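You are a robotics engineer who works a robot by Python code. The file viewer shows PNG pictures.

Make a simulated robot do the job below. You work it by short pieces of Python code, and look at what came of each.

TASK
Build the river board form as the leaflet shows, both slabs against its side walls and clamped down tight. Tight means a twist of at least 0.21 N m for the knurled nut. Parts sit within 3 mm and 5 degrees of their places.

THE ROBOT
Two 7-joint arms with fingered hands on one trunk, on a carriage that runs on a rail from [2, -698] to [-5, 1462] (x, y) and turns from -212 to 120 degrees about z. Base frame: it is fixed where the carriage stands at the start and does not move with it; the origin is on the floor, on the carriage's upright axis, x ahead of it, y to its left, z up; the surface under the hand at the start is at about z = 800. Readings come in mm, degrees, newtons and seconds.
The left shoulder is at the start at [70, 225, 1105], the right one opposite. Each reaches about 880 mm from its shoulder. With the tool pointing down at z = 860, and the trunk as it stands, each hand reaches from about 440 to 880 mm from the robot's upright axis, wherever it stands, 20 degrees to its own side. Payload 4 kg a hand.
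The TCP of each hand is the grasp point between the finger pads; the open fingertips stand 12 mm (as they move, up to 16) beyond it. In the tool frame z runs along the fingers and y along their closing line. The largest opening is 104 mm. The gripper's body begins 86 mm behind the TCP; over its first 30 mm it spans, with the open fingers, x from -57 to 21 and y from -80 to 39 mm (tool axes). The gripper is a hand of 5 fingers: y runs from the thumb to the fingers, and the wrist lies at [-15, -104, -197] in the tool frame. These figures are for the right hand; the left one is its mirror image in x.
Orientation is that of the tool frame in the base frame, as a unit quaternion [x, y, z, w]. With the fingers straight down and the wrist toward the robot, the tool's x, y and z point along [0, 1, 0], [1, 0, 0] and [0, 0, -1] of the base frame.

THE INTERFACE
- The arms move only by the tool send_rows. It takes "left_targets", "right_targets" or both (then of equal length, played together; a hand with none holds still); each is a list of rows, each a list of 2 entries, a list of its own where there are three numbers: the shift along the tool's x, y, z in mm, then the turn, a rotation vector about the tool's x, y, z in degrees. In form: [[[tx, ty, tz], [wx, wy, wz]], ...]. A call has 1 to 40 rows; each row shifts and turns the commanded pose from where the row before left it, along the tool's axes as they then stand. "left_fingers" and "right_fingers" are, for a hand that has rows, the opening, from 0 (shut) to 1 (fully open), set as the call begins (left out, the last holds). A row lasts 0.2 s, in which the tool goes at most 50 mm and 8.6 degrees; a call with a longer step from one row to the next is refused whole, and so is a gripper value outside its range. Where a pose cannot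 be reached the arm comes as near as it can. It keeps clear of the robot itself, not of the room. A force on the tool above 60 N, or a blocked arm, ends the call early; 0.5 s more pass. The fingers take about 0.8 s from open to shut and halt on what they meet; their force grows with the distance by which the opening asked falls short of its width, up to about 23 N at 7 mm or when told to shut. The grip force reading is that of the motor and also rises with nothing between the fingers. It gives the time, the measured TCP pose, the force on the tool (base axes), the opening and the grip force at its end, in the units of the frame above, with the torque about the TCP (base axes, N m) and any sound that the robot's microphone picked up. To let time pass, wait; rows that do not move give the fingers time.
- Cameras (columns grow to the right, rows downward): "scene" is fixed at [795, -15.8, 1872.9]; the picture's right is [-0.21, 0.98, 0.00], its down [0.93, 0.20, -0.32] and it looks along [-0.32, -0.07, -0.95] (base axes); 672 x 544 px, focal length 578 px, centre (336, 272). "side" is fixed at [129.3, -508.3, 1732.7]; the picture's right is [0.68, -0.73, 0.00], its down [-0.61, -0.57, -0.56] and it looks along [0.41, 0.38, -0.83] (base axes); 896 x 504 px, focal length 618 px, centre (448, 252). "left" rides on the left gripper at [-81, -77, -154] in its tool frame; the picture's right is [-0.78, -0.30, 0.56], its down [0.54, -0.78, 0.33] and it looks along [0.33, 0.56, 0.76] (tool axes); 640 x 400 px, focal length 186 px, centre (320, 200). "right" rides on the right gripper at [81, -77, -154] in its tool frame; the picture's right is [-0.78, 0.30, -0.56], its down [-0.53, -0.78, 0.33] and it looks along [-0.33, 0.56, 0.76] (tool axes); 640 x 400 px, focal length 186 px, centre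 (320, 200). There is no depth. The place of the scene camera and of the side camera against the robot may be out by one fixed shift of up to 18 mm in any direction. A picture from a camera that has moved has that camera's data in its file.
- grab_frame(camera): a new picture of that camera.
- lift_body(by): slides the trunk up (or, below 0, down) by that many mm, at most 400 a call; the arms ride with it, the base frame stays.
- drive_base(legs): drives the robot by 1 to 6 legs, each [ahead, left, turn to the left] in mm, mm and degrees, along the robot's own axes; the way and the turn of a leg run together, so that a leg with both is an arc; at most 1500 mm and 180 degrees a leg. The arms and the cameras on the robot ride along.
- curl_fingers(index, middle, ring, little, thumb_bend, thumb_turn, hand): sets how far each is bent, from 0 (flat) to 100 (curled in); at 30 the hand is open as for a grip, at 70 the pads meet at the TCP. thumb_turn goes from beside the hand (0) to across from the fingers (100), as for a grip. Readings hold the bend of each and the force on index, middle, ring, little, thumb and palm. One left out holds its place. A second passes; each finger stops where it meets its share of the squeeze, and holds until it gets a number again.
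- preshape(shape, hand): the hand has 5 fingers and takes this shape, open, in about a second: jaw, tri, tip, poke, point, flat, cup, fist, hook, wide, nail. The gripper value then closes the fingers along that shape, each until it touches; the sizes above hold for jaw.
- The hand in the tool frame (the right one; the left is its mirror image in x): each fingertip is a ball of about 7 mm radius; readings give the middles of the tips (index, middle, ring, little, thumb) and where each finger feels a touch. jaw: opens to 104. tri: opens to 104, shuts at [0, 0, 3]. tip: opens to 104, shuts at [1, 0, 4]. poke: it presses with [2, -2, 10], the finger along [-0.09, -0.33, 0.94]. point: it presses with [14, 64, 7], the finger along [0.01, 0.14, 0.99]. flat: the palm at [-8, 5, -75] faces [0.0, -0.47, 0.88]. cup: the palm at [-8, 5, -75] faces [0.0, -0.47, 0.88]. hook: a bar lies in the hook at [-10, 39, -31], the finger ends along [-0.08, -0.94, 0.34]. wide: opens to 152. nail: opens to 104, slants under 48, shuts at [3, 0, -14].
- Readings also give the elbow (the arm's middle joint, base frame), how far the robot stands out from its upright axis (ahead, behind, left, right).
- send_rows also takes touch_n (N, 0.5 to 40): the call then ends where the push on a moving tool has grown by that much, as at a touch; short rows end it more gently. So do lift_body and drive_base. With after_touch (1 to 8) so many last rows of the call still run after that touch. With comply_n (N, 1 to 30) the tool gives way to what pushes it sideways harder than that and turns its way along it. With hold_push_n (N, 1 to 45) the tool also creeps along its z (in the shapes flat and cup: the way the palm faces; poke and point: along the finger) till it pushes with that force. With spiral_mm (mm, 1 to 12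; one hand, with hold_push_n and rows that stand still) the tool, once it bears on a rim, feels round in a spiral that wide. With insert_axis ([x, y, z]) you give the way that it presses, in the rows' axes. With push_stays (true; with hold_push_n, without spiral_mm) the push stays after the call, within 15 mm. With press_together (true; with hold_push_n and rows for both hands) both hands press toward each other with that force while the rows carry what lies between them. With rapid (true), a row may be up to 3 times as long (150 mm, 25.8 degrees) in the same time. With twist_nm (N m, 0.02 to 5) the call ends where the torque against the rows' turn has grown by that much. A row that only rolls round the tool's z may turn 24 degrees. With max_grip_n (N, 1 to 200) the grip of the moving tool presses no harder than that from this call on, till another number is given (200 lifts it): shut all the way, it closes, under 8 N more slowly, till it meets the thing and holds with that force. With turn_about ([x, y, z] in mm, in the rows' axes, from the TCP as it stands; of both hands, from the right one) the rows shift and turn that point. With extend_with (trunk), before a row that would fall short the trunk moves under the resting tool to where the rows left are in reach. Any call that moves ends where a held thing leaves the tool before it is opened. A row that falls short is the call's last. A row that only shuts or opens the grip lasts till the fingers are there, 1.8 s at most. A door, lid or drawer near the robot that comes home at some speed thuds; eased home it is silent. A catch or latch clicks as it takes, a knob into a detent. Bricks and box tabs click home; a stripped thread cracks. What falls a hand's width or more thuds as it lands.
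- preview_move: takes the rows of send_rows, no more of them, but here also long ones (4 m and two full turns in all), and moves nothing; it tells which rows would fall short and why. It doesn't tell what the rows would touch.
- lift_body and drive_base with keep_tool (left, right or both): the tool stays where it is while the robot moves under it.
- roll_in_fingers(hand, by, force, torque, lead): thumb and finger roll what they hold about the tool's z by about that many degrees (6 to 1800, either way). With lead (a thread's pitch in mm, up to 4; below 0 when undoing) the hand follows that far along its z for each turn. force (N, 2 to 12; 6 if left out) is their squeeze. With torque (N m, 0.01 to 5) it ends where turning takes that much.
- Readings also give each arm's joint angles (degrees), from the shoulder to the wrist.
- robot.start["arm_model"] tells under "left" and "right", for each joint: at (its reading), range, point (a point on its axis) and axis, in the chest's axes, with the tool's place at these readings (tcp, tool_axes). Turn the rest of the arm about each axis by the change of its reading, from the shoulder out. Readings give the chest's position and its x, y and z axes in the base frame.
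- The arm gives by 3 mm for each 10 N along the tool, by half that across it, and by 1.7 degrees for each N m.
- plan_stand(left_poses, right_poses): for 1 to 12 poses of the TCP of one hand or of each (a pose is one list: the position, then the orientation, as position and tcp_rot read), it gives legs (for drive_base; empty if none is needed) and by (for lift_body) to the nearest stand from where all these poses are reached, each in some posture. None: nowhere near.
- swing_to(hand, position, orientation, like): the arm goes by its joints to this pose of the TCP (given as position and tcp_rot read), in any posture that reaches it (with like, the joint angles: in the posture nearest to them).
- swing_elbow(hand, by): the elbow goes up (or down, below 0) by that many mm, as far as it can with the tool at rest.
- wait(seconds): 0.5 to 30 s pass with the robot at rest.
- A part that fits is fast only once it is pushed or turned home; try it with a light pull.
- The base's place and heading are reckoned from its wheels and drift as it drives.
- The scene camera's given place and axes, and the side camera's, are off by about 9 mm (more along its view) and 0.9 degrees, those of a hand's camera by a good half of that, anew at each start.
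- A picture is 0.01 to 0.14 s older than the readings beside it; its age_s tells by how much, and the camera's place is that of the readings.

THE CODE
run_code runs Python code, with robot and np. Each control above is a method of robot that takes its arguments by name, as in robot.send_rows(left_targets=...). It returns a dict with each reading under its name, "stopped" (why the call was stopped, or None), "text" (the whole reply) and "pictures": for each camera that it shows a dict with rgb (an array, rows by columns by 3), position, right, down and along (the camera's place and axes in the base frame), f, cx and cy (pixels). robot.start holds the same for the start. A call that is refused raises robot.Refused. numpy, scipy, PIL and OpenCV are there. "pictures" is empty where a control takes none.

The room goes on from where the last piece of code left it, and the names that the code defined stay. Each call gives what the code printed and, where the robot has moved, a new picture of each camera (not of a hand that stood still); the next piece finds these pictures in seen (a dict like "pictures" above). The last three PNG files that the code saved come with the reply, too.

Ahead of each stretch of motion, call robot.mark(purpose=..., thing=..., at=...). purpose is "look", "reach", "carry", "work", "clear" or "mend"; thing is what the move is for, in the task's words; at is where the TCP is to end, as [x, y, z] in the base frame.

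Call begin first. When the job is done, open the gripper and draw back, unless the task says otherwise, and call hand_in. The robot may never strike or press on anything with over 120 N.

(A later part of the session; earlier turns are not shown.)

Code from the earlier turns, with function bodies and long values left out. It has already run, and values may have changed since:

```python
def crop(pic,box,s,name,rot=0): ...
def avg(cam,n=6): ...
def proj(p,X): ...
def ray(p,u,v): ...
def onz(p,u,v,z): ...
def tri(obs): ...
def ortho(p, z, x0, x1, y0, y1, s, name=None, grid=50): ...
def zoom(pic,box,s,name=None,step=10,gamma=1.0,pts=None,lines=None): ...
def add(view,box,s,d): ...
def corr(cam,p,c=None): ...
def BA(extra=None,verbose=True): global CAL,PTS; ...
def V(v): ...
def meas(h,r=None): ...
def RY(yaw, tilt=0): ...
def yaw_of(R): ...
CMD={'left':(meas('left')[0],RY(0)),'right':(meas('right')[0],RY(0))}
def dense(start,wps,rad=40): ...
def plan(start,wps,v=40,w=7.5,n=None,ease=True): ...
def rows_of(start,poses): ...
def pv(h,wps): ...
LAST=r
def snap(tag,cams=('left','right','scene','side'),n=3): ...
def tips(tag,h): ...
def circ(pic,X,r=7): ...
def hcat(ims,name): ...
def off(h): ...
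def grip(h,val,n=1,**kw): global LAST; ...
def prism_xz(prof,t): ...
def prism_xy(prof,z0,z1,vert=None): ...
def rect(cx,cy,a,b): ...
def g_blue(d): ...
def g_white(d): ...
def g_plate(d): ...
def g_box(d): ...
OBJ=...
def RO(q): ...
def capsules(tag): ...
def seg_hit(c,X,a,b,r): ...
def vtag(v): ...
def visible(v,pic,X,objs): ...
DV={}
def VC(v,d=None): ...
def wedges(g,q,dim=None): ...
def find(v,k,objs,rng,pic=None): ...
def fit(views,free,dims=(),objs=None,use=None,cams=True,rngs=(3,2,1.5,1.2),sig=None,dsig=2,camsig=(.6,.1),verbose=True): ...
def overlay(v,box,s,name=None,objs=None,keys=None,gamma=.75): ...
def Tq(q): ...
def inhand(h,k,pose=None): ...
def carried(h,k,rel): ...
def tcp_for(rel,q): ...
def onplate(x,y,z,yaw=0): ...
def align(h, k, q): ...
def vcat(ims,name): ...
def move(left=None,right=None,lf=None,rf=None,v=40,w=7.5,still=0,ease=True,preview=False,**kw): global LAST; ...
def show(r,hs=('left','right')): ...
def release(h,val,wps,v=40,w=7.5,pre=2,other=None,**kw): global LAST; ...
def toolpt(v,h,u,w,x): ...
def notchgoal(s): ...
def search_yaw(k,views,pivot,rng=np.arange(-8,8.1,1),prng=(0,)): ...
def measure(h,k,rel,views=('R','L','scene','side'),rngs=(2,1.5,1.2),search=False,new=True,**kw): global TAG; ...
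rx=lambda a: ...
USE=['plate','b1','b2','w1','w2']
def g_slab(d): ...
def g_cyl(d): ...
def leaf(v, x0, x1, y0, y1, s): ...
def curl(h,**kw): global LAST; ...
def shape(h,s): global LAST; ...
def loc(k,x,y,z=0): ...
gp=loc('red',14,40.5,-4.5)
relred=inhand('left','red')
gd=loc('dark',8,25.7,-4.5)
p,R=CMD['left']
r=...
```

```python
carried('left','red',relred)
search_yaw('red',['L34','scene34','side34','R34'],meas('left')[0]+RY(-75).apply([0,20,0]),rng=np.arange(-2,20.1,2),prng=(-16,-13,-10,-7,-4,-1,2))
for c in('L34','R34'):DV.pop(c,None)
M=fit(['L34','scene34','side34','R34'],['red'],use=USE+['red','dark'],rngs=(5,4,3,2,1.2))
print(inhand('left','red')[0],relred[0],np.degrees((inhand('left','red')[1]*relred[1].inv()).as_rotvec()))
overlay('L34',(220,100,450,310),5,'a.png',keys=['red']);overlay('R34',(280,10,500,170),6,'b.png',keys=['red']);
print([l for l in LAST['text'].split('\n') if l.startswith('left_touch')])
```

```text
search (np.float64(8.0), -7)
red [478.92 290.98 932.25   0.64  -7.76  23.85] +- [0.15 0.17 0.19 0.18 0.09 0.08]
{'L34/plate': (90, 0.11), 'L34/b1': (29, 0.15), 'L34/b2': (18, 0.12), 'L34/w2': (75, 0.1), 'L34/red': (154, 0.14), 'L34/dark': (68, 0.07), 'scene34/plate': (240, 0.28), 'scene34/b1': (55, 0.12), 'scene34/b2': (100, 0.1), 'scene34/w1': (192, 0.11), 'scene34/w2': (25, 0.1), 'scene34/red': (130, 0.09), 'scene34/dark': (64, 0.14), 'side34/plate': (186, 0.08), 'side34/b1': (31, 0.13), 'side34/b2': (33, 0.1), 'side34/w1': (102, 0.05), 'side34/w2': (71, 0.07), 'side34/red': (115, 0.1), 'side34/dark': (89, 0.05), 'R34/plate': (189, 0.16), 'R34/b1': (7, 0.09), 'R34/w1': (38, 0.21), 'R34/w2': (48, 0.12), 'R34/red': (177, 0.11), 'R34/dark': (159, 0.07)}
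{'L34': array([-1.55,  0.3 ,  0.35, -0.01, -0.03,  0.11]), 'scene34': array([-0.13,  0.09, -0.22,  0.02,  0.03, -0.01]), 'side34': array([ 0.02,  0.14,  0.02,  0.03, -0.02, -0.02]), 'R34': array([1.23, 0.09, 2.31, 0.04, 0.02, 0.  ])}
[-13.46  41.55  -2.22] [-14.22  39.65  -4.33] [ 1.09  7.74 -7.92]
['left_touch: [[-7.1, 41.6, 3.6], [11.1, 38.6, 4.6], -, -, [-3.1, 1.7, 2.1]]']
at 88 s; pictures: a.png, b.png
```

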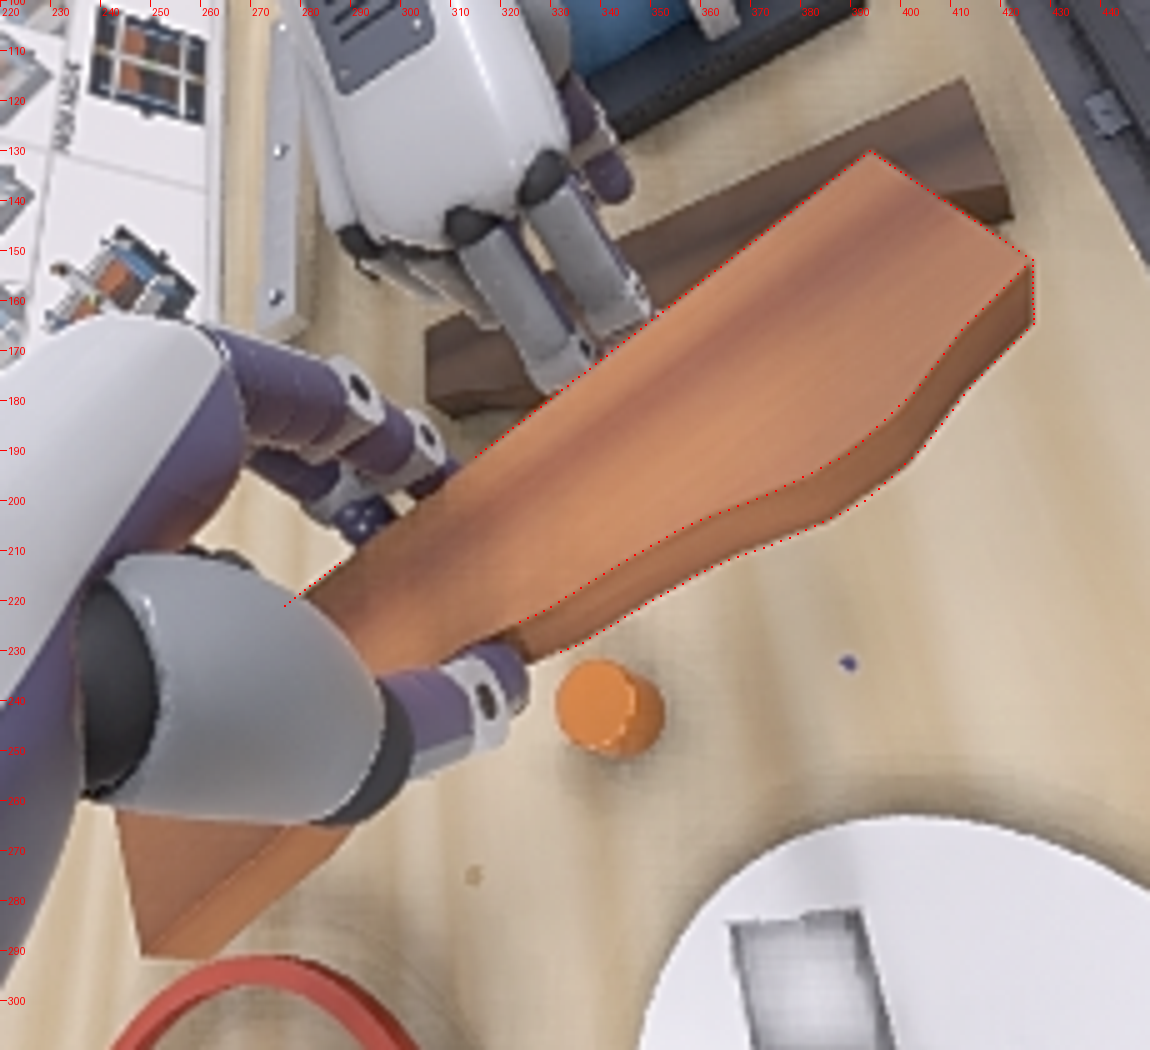

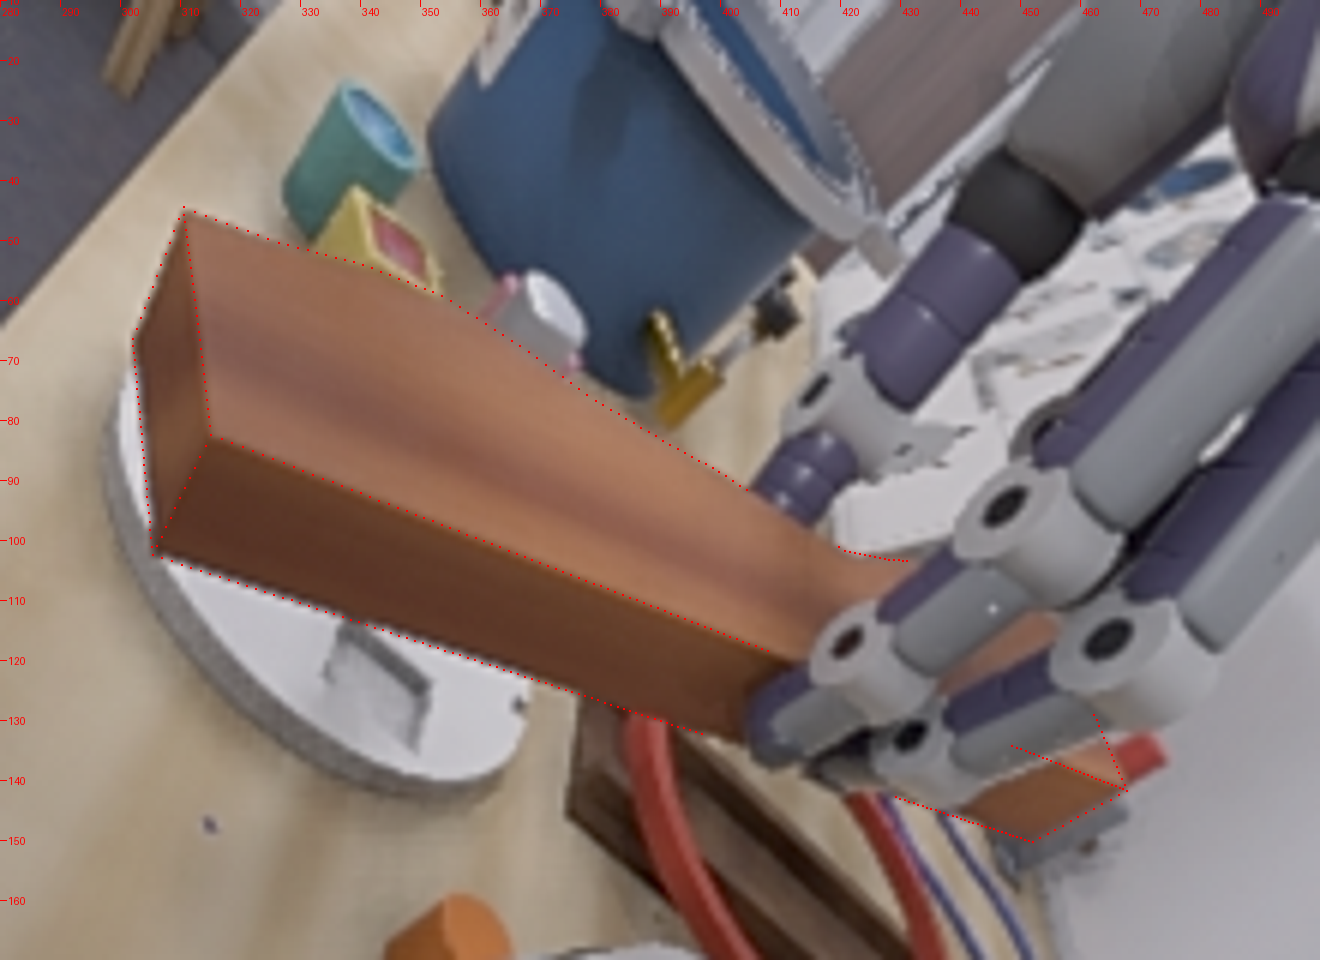

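```python
relred=inhand('left','red')
p,R=CMD['right']
r=move(right=[(p+[0,-2,-6],R,3),(p+[0,-2,-21.5],R)],v=10,touch_n=3)
assert not r['stopped']
r=grip('right',0.0,max_grip_n=12)
M=measure('left',['red','dark'],None,use=USE+['red','dark'],rngs=(3,2,1.2),verbose=False)
print(OBJ['dark'][1],OBJ['red'][1]);print(inhand('left','red')[0],relred[0],np.degrees((inhand('left','red')[1]*relred[1].inv()).as_rotvec()))
print(inhand('right','dark')[0])
```

```text
t 89.2 stopped: 
right [466.2 170.4 814.7] yaw 87.25 z [ 0.23 -0.12] F [-0.5, 0.0, 0.4] T [0.01, -0.03, -0.02] w 60.4 ff [0.0, 0.0, 0.0, 0.0, 0.0, 0.0] | cmd-meas [ 0.16 -1.56  1.38]
t 90.8 stopped: 
right [465.9 170.5 814.7] yaw 87.25 z [ 0.23 -0.12] F [-0.9, -0.2, 0.7] T [-0.01, 0.01, 0.0] w 46.3 ff [5.3, 6.1, 0.0, 0.0, 11.3, 0.0] | cmd-meas [ 0.46 -1.66  1.38]
[[7.5, 28.1, 4.0], [-9.9, 30.2, 2.8], [-25.2, -6.1, -60.7], [-36.9, -7.4, -67.3], [0.6, -30.5, 3.1]]
[456.93 145.24 820.25  -0.41  -0.07  -3.13] [478.53 290.73 931.61   0.69  -7.87  23.91]
[-13.78  41.63  -2.08] [-13.46  41.55  -2.22] [ 0.07  0.1  -0.06]
[  7.73 -25.67  -5.53]
at 91 s; pictures: scene, right, side
```

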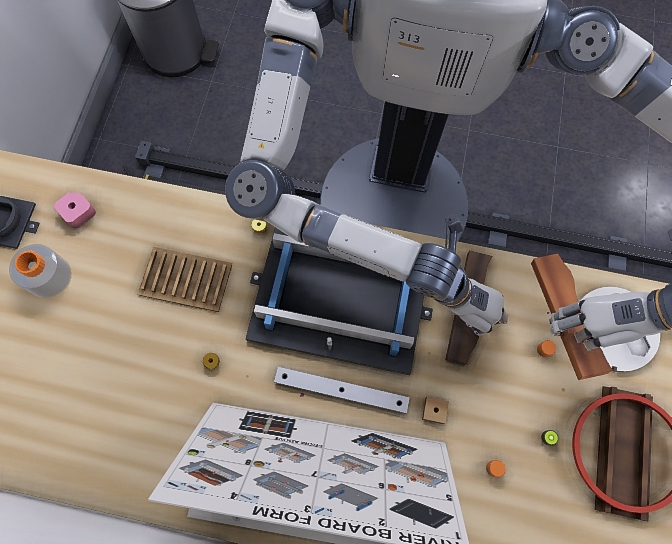

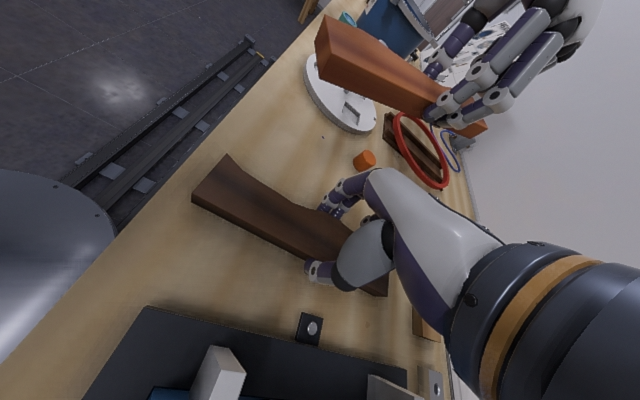

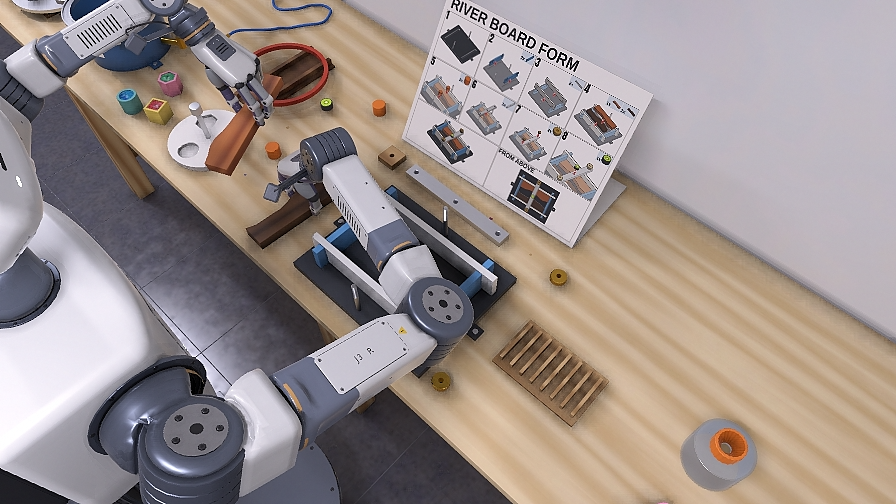

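```python
rel=inhand('right','dark')
yc=(OBJ['b1'][1][1]+OBJ['b2'][1][1])/2;yawF=(OBJ['w1'][1][5]+OBJ['w2'][1][5])/2;print(yc,yawF)
GD=np.array([OBJ['w2'][1][0]+6+37,yc,834.9,0,0,yawF])
p,R=tcp_for(rel,GD+[0,0,57,0,0,0]);print(p,yaw_of(R))
robot.mark(purpose='carry',thing='dark slab',at=p.round().tolist())
p0,R0_=CMD['right']
r=move(right=[(p0+[0,-5,105],R0_,40),([478,20,930],RY(42),50),([p[0],p[1],930],R,25),(p,R)],v=35,w=6.5)
carried('left','red',relred)
M=measure('right','dark',rel,use=USE+['dark'],rngs=(4,3,2,1.2),search=True);print('goal',GD,r['right_fingertips'])
overlay('R%d'%TAG,(120,100,420,400),4,'a.png',keys=USE+['dark']);
```

```text
-75.6086502535941 -89.83537999487085
[482.75 -83.1  886.52] 0.5495678476348653
t 95.2 stopped: 
right [482.3 -81.9 884.9] yaw 0.81 z [ 0.   -0.16] F [0.1, 0.6, -1.9] T [0.01, 0.0, -0.01] w 45.7 ff [5.2, 6.2, 0.1, 0.0, 11.5, 0.0] | cmd-meas [ 0.45 -1.2   1.62]
search (np.float64(1.0), 0)
dark [455.58 -72.42 889.47   0.52  -1.63 -89.49] +- [0.16 0.15 0.39 0.49 0.22 0.12]
{'R36/plate': (301, 0.08), 'R36/b1': (183, 0.11), 'R36/b2': (38, 0.33), 'R36/w1': (144, 0.15), 'R36/w2': (252, 0.16), 'R36/dark': (144, 0.07), 'L36/plate': (183, 0.13), 'L36/b1': (77, 0.18), 'L36/b2': (30, 0.24), 'L36/w1': (79, 0.16), 'L36/w2': (87, 0.09), 'L36/dark': (57, 0.26), 'scene36/plate': (291, 0.21), 'scene36/b1': (73, 0.12), 'scene36/b2': (93, 0.12), 'scene36/w1': (191, 0.1), 'scene36/w2': (119, 0.1), 'scene36/dark': (108, 0.12), 'side36/plate': (208, 0.07), 'side36/b1': (19, 0.13), 'side36/b2': (37, 0.05), 'side36/w1': (101, 0.05)}
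{'R36': array([-1.38, -0.13,  1.26,  0.04,  0.1 ,  0.16]), 'L36': array([-0.85,  0.09,  0.46, -0.05, -0.01, -0.  ]), 'scene36': array([-0.01,  0.12,  0.06,  0.02,  0.02, -0.  ]), 'side36': array([-0.09, -0.05,  0.16,  0.01, -0.02,  0.01])}
goal [456.98 -75.61 834.9    0.     0.   -89.84] [[7.5, 28.1, 4.0], [-9.9, 30.2, 2.8], [-25.1, -5.1, -65.5], [-37.5, -6.0, -69.1], [-0.3, -31.6, 3.4]]
at 95 s; pictures: scene, right, side, a.png
```

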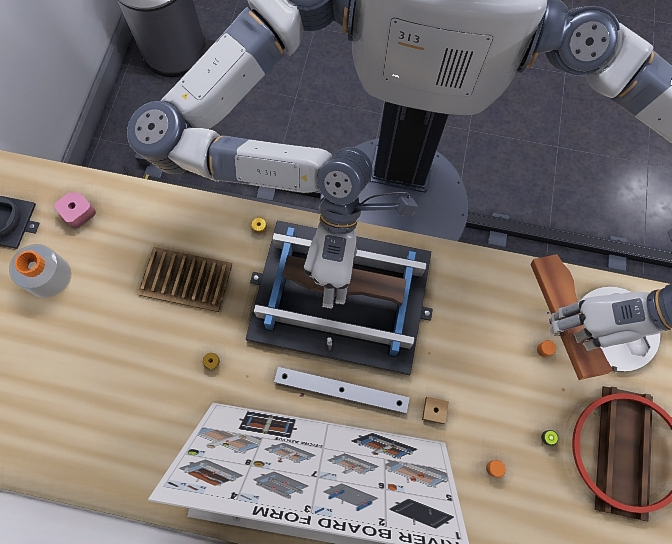

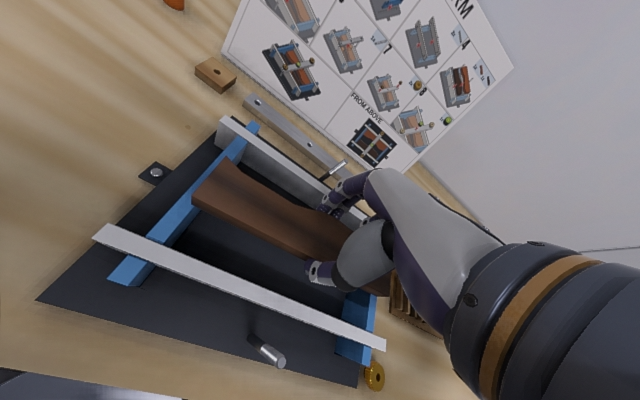

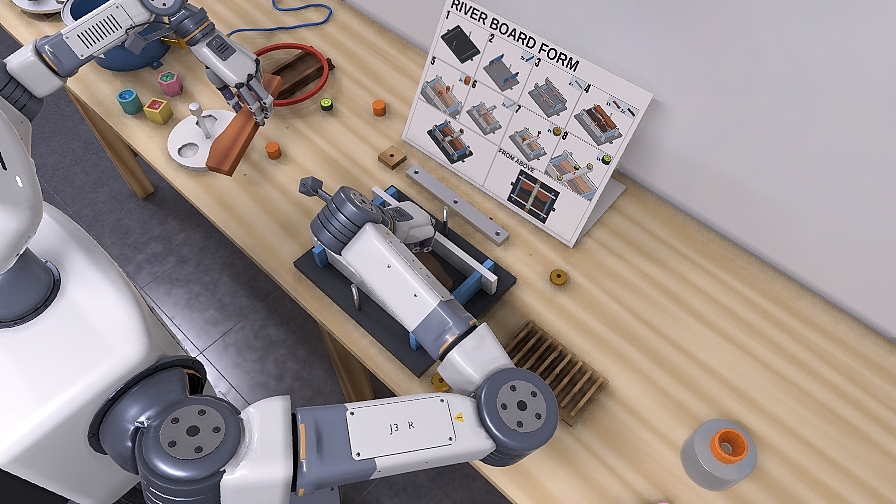

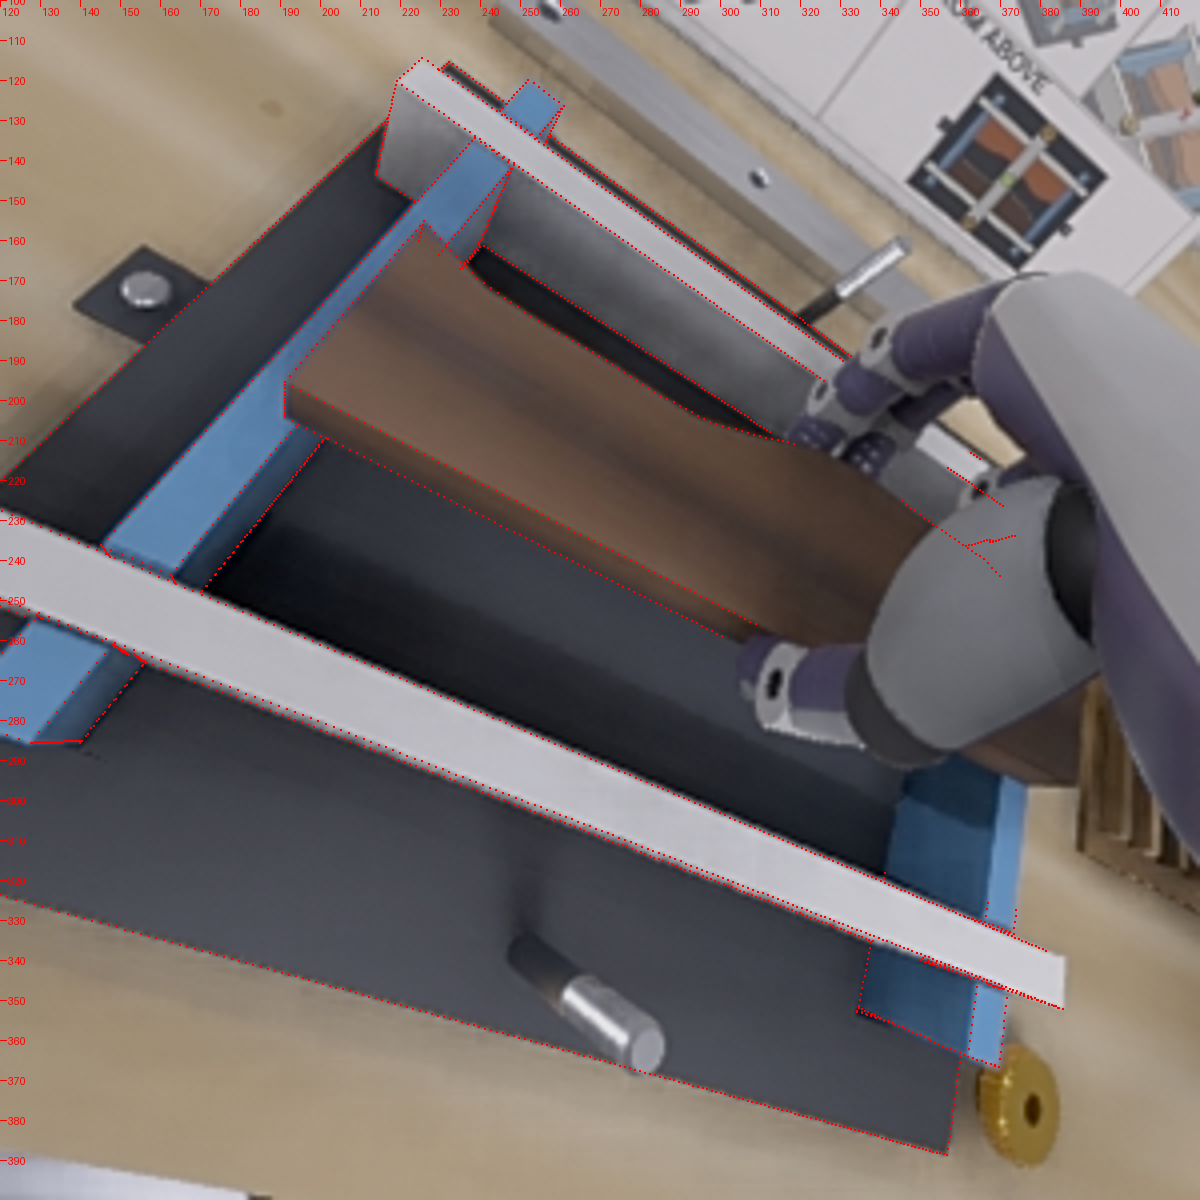

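```python
g=GD+[0,0,48.7,0,-1.0,0]
tg,rel=align('right','dark',g)
r=move(right=[tg],v=3,w=1,ease=False)
M=measure('right','dark',rel,use=USE+['dark'],rngs=(3,2,1.2),verbose=False);print(OBJ['dark'][1],'goal',GD,r['right_fingertips'])
```

```text
t 96.1 stopped: 
right [482.5 -86.2 880.3] yaw 0.41 z [-0.24  0.4 ] F [0.5, -0.6, -1.9] T [-0.02, -0.03, 0.01] w 45.7 ff [5.3, 6.2, 0.0, 0.0, 11.4, 0.0] | cmd-meas [ 1.55 -0.2   0.  ]
[457.19 -75.59 884.23   0.32  -1.19 -89.9 ] goal [456.98 -75.61 834.9    0.     0.   -89.84] [[7.5, 28.1, 4.0], [-9.9, 30.2, 2.8], [-25.1, -5.1, -65.5], [-37.5, -6.0, -69.1], [-0.3, -31.6, 3.4]]
at 96 s; pictures: scene, right, side
```

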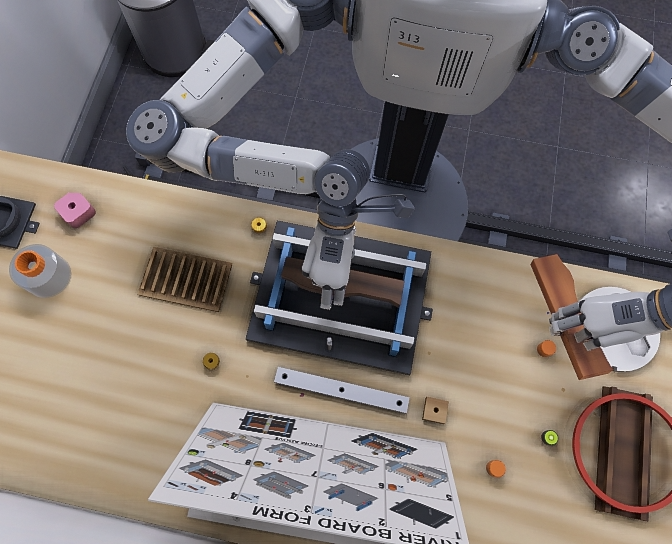

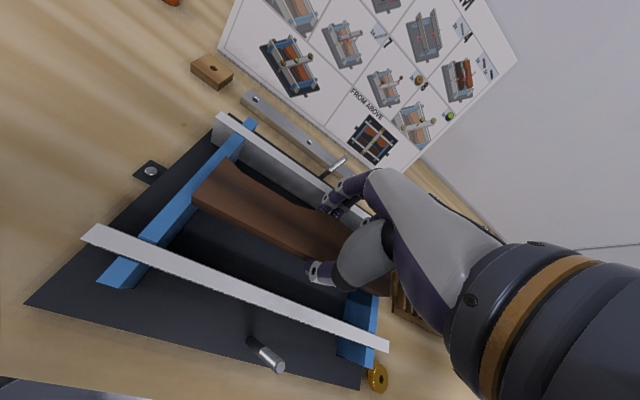

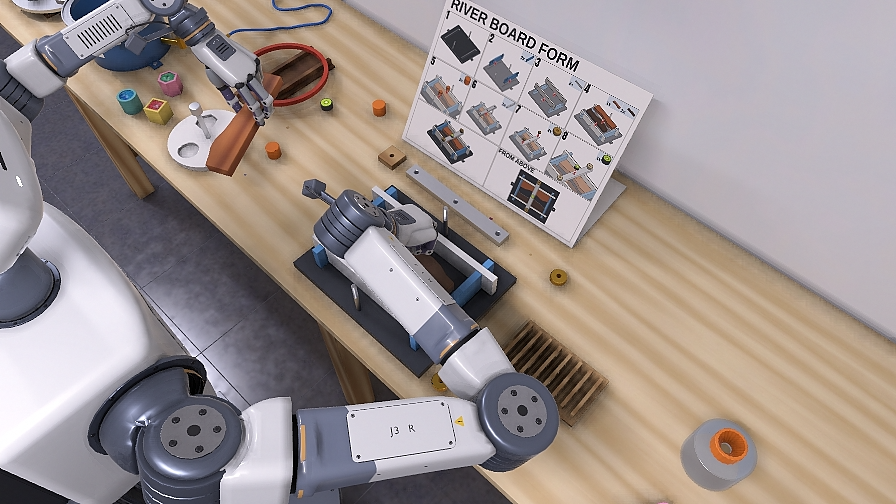

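```python
rel=inhand('right','dark');p,R=CMD['right']
r=move(right=[(p+[0,0,-4,],R,.5),(p+[0,0.3,-11],R)],v=4,touch_n=3,ease=False)
M=measure('right','dark',rel,use=USE+['dark'],rngs=(3,2,1.2),verbose=False,search=True);q=OBJ['dark'][1];print(q)
if not r['stopped'] and abs(q[4]+1.1)<1:
    tg,rel=align('right','dark',GD+[0,0,8,0,0,0]);p,R=tg
    r=move(right=[(p,R,1),(p+[0,0,-10],R)],v=5,w=1,touch_n=4,ease=False)
    M=measure('right','dark',rel,use=USE+['dark'],rngs=(3,2,1.2),verbose=False,search=True);q=OBJ['dark'][1];print(q,GD)
```

```text
t 97.1 stopped: 
right [482.8 -85.4 868.2] yaw 0.41 z [-0.24  0.24] F [0.1, 0.1, -0.5] T [-0.04, -0.01, 0.04] w 45.7 ff [5.1, 6.4, 0.0, 0.0, 11.6, 0.0] | cmd-meas [ 1.25 -0.7   1.1 ]
search (np.float64(0.0), 0)
[456.69 -75.47 872.69   0.66  -3.76 -89.68]
at 97 s; pictures: scene, right, side
```

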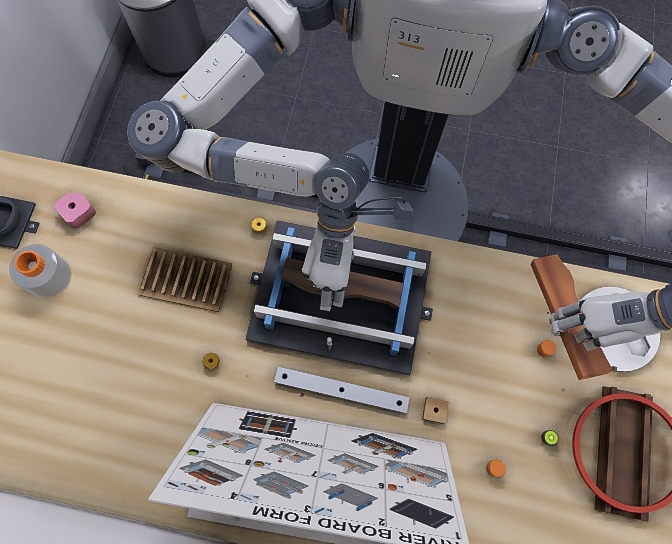

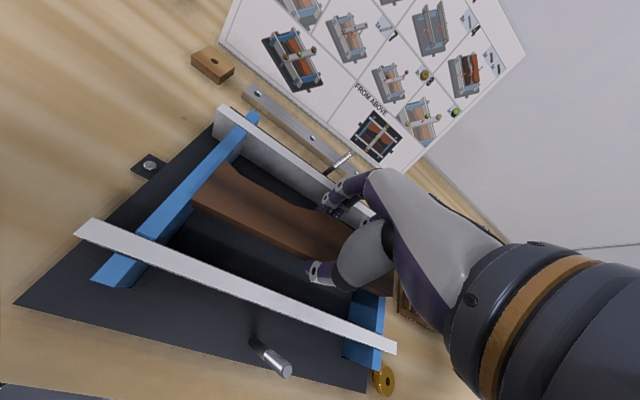

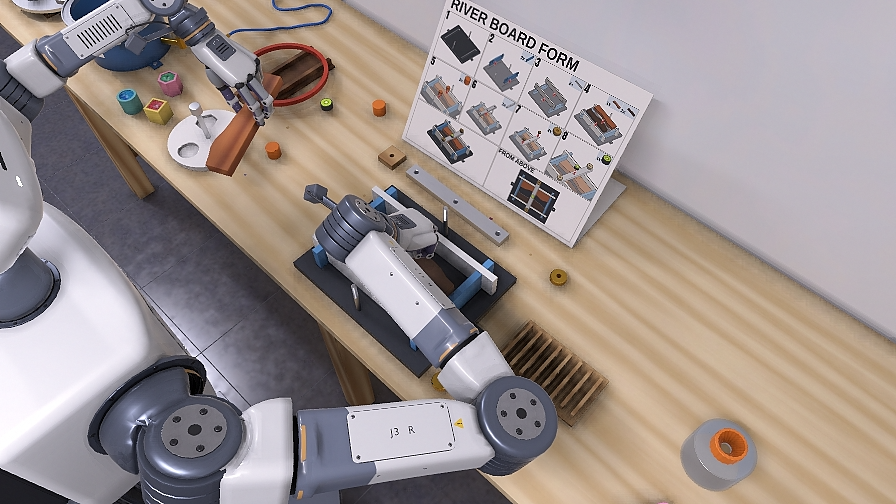

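```python
rel=inhand('right','dark');p,R=CMD['right']
r=move(right=[(p+[0,1.2,1.0],rx(1.2)*R)],v=1,w=.6,ease=False,still=1)
M=measure('right','dark',rel,use=USE+['dark'],rngs=(3,2,1.2),verbose=False,search=True);q=OBJ['dark'][1];print(q)
```

```text
t 98.1 stopped: 
right [484.5 -83.9 869.8] yaw 0.33 z [-0.41  1.54] F [-0.5, -1.1, -1.9] T [-0.03, -0.03, 0.0] w 45.9 ff [5.2, 6.1, 0.0, 0.1, 11.4, 0.0] | cmd-meas [-0.45 -1.    0.5 ]
search (np.float64(0.0), 2)
[457.91 -74.85 874.31   0.32   0.2  -89.84]
at 98 s; pictures: scene, side
```

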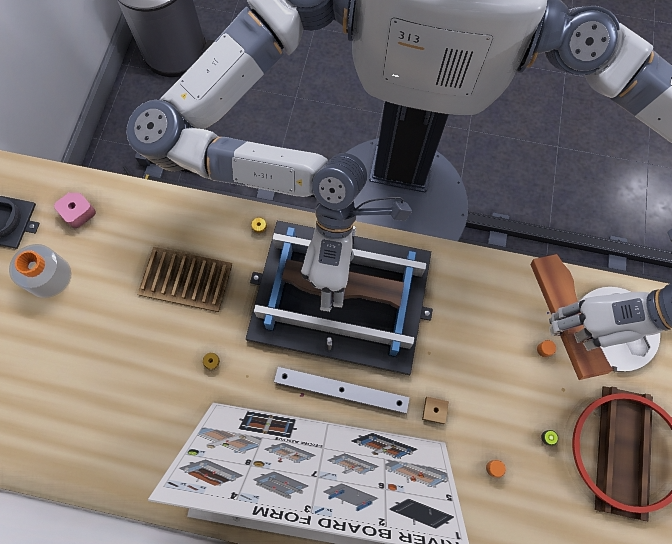

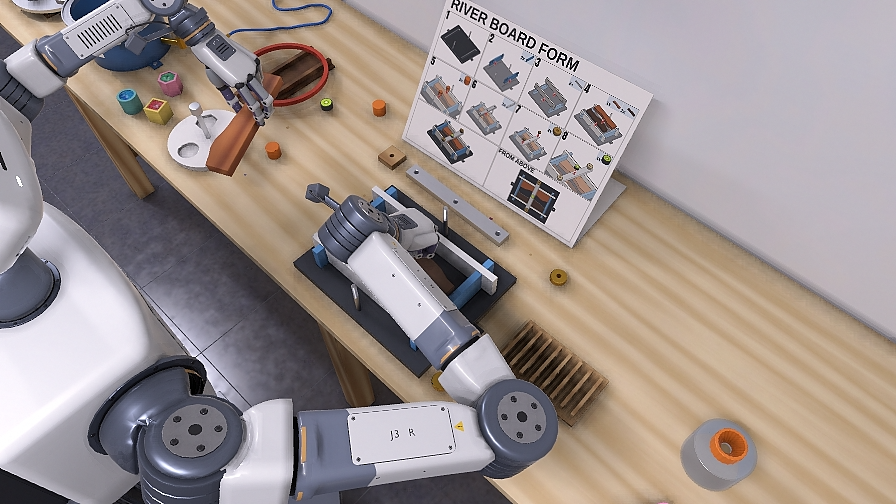

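```python
rel=inhand('right','dark');p,R=CMD['right']
r=move(right=[(p+[-1.0,-0.5,-8],R,1),(p+[-1.5,-0.5,-42],R)],v=5,touch_n=4,ease=False)
M=measure('right','dark',rel,use=USE+['dark'],rngs=(3,2,1.2),verbose=False,search=True);q=OBJ['dark'][1];print(q,GD)
overlay('R%d'%TAG,(120,100,420,400),4,'a.png',keys=USE+['dark']);
```

```text
t 100.7 stopped: stopped in row 9 (right hand): the force on the tool changed by as much as was asked; the 
right [483.5 -83.2 829.6] yaw 0.33 z [-0.41  1.54] F [0.8, 0.1, 0.2] T [0.03, -0.04, -0.03] w 44.9 ff [5.5, 6.1, 0.1, 0.0, 11.2, 0.0] | cmd-meas [-0.93 -2.2   0.01]
search (np.float64(1.0), 2)
[456.57 -75.41 835.43   0.26  -0.01 -89.05] [456.98 -75.61 834.9    0.     0.   -89.84]
at 101 s; pictures: scene, right, side, a.png
```

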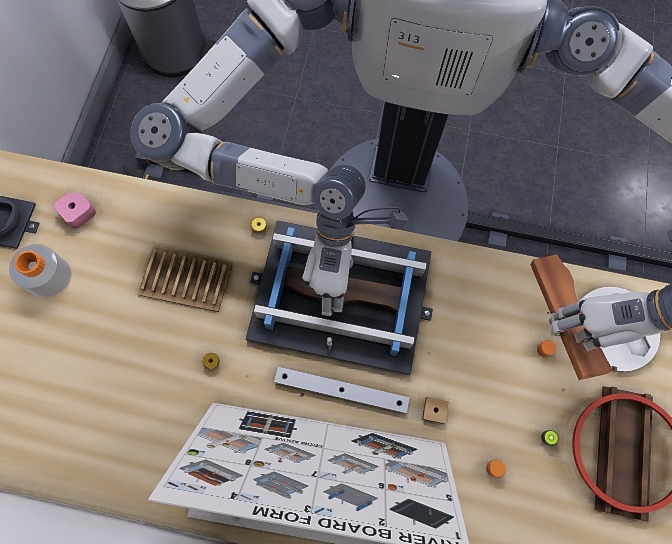

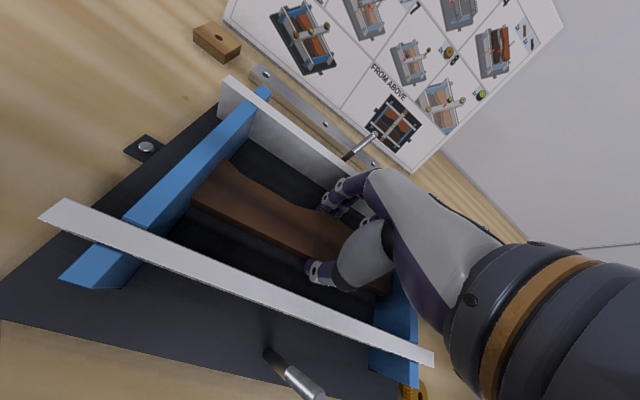

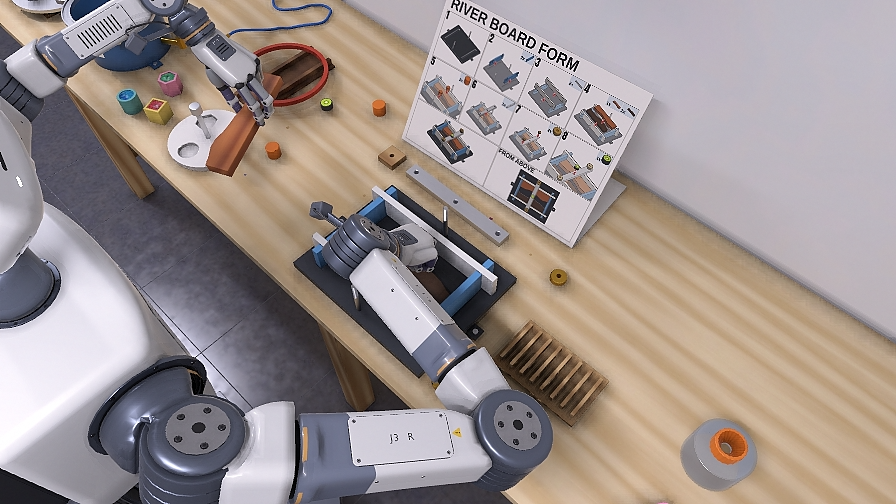

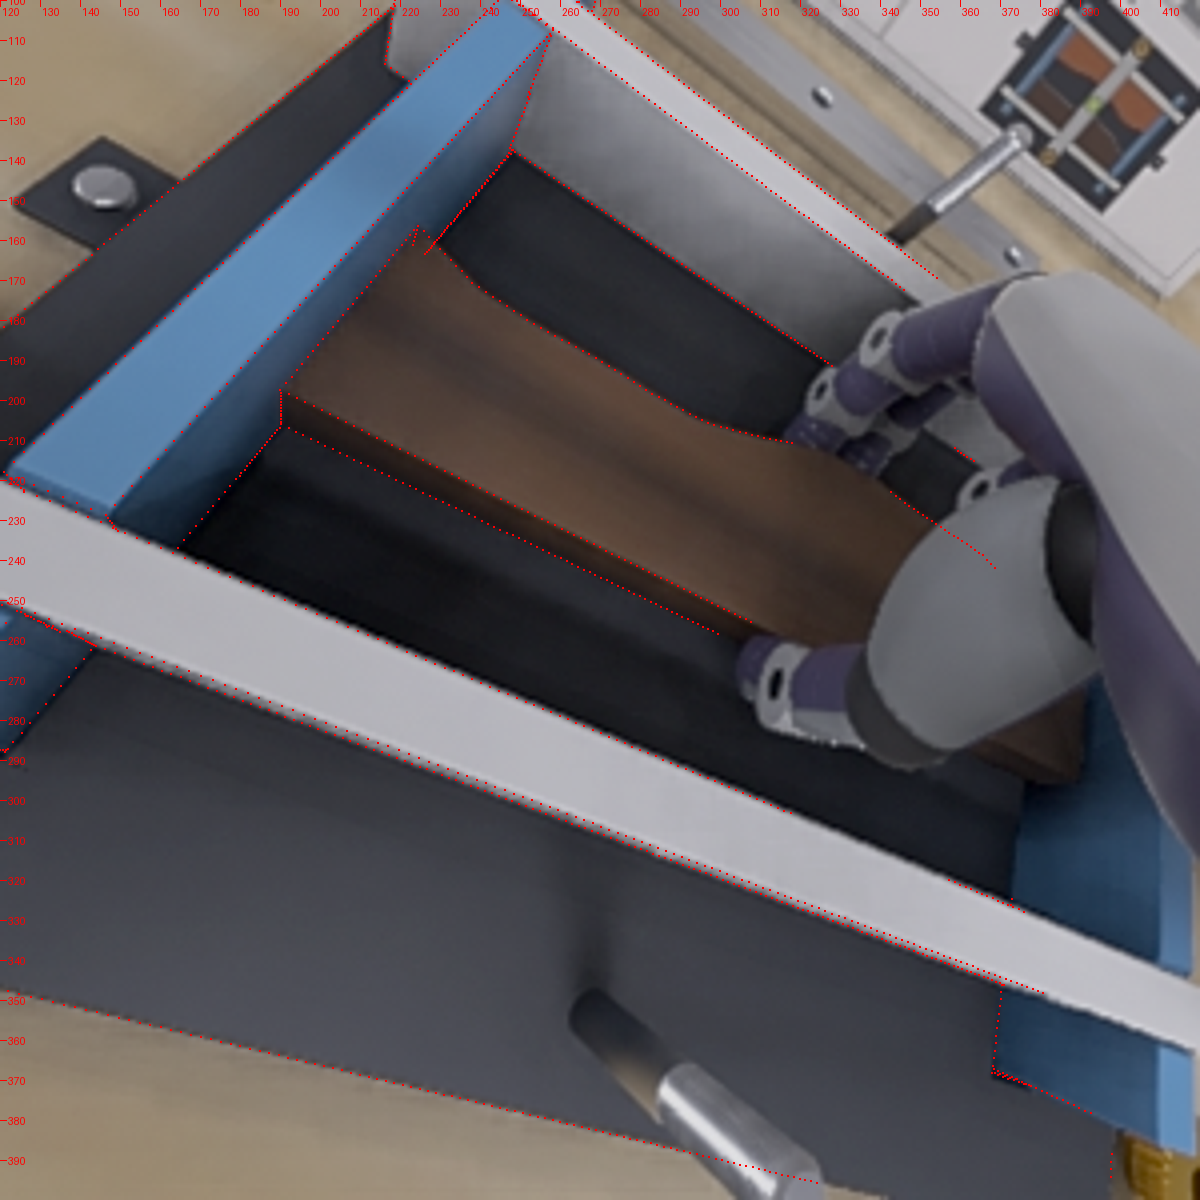

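```python
OBJ['dark'][1][3:5]=0
robot.mark(purpose='work',thing='dark slab: slide it against the near side wall',at=[453,-77,845])
p,R=CMD['right']
r=release('right',0.54,[(p+[0,0,21],R)],v=12,pre=2)
p,R=CMD['right'];o=p-meas('right')[0];print(o)
r=release('right',0.06,[(np.array([488.5,-77,850])+o*[1,1,0],RY(0),2),(np.array([488.5,-77,841])+o*[1,1,0],RY(0))],v=4,w=1,pre=2,touch_n=3)
print(r['right_fingertips'])
M=measure('right','dark',None,use=USE+['dark'],rngs=(2,1.2),verbose=False);q=OBJ['dark'][1];print(q)
```

```text
t 103.0 stopped: 
right [482.7 -85.8 851.9] yaw 0.33 z [-0.41  1.54] F [0.1, -0.8, 0.8] T [0.01, 0.01, 0.01] w 56.4 ff [0.0, 0.1, 0.0, 0.0, 0.0, 0.1] | cmd-meas [-0.13  0.4  -1.29]
[-0.13  0.4  -1.29]
t 106.0 stopped: stopped in row 9 (right hand): the force on the tool changed by as much as was asked; the 
right [487.3 -75.5 846.8] yaw 0.00 z [-0.16  0.16] F [0.4, -0.1, 0.1] T [-0.01, -0.01, -0.03] w 7.8 ff [0.4, 0.0, 0.0, 0.0, 0.1, 0.0] | cmd-meas [0. 0. 0.]
[[9.5, 9.8, 3.4], [-9.3, 9.9, 4.5], [-24.5, -7.0, -55.8], [-36.3, -8.5, -62.1], [0.0, -11.2, 2.9]]
[456.27 -75.26 835.09   0.31   0.2  -89.2 ]
at 106 s; pictures: scene, right, side
```

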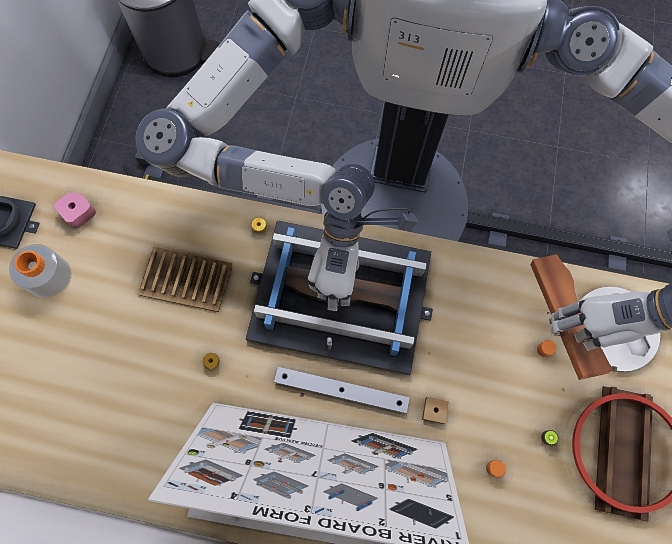

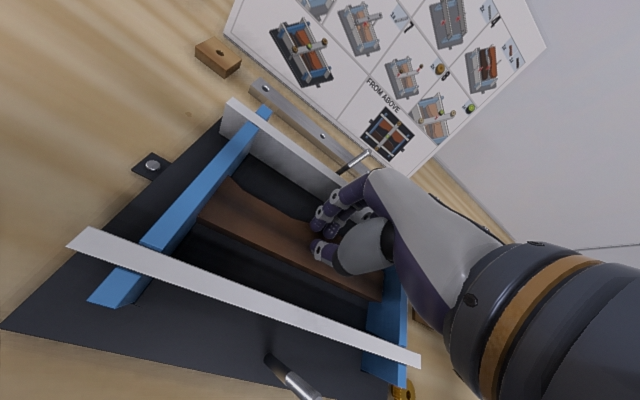

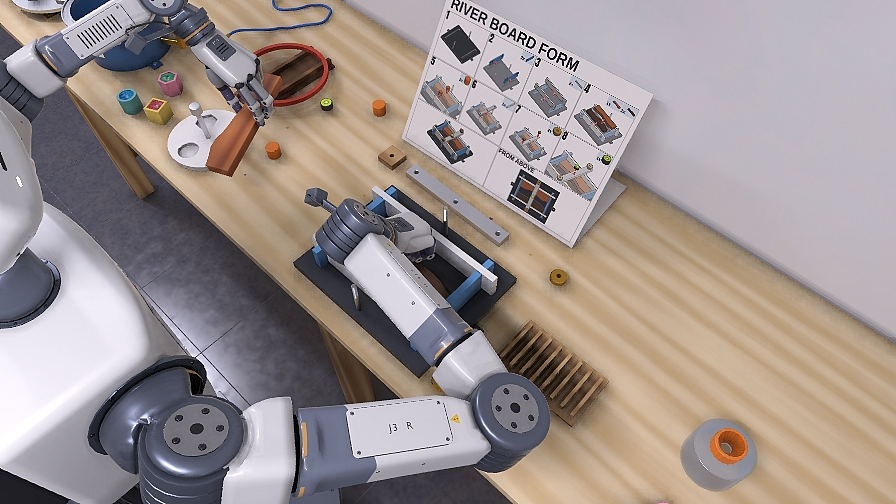

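```python
p,R=CMD['right']
rows=[[[0,0,0],[0,0,0]]]*3+rows_of(CMD['right'],plan(CMD['right'],[(p+[-37,0,0],R)],v=5))
r=robot.send_rows(right_targets=rows,hold_push_n=6);LAST=r;CMD['right']=(meas('right')[0],R);show(r,['right']);print(r['right_fingertips'])
OBJ['dark'][1][0]+=meas('right')[0][0]-p[0]+1;OBJ['dark'][1][3:5]=0
M=measure('right','dark',None,use=USE+['dark'],rngs=(4,3,2,1.2),sig={'dark':[8,2,.5,.1,.1,2]});print(OBJ['w2'][1])
overlay('R%d'%TAG,(120,100,420,400),4,'a.png',keys=USE+['dark']);overlay('scene%d'%TAG,(250,215,440,370),7,'b.png',keys=['dark']);
```

```text
t 108.8 stopped: 
right [454.2 -76.3 846.5] yaw -0.08 z [0.16 0.16] F [1.8, 0.4, 5.3] T [-0.01, -0.06, 0.01] w 7.8 ff [3.7, 1.6, 0.1, 0.1, 0.0, 0.0] | cmd-meas [0. 0. 0.]
[[9.7, 9.4, 3.6], [-9.3, 9.9, 4.5], [-24.5, -6.7, -54.7], [-36.3, -8.5, -62.1], [0.0, -11.2, 2.9]]
dark [426.66 -73.56 834.78  -0.     0.   -89.9 ] +- [0.34 0.73 0.49 0.1  0.1  0.24]
{'R42/plate': (258, 0.09), 'R42/b1': (193, 0.13), 'R42/b2': (2, 0.83), 'R42/w1': (154, 0.15), 'R42/w2': (242, 0.07), 'L42/plate': (181, 0.13), 'L42/b1': (77, 0.2), 'L42/b2': (26, 0.15), 'L42/w1': (92, 0.17), 'L42/w2': (66, 0.09), 'L42/dark': (13, 0.8), 'scene42/plate': (296, 0.2), 'scene42/b1': (81, 0.12), 'scene42/b2': (104, 0.11), 'scene42/w1': (192, 0.1), 'scene42/w2': (124, 0.1), 'scene42/dark': (41, 0.14), 'side42/plate': (148, 0.1), 'side42/b1': (41, 0.06), 'side42/b2': (54, 0.07), 'side42/w1': (179, 0.06)}
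{'R42': array([-0.18,  0.75, -0.47,  0.12,  0.06,  0.12]), 'L42': array([-0.57, -0.32,  0.44, -0.02,  0.02, -0.02]), 'scene42': array([-0.06,  0.08,  0.06,  0.02,  0.02, -0.01]), 'side42': array([-0.09, -0.13,  0.03,  0.01, -0.02,  0.01])}
[413.98 -76.26 860.57   0.     0.   -89.84]
at 109 s; pictures: scene, right, side, a.png, b.png
```

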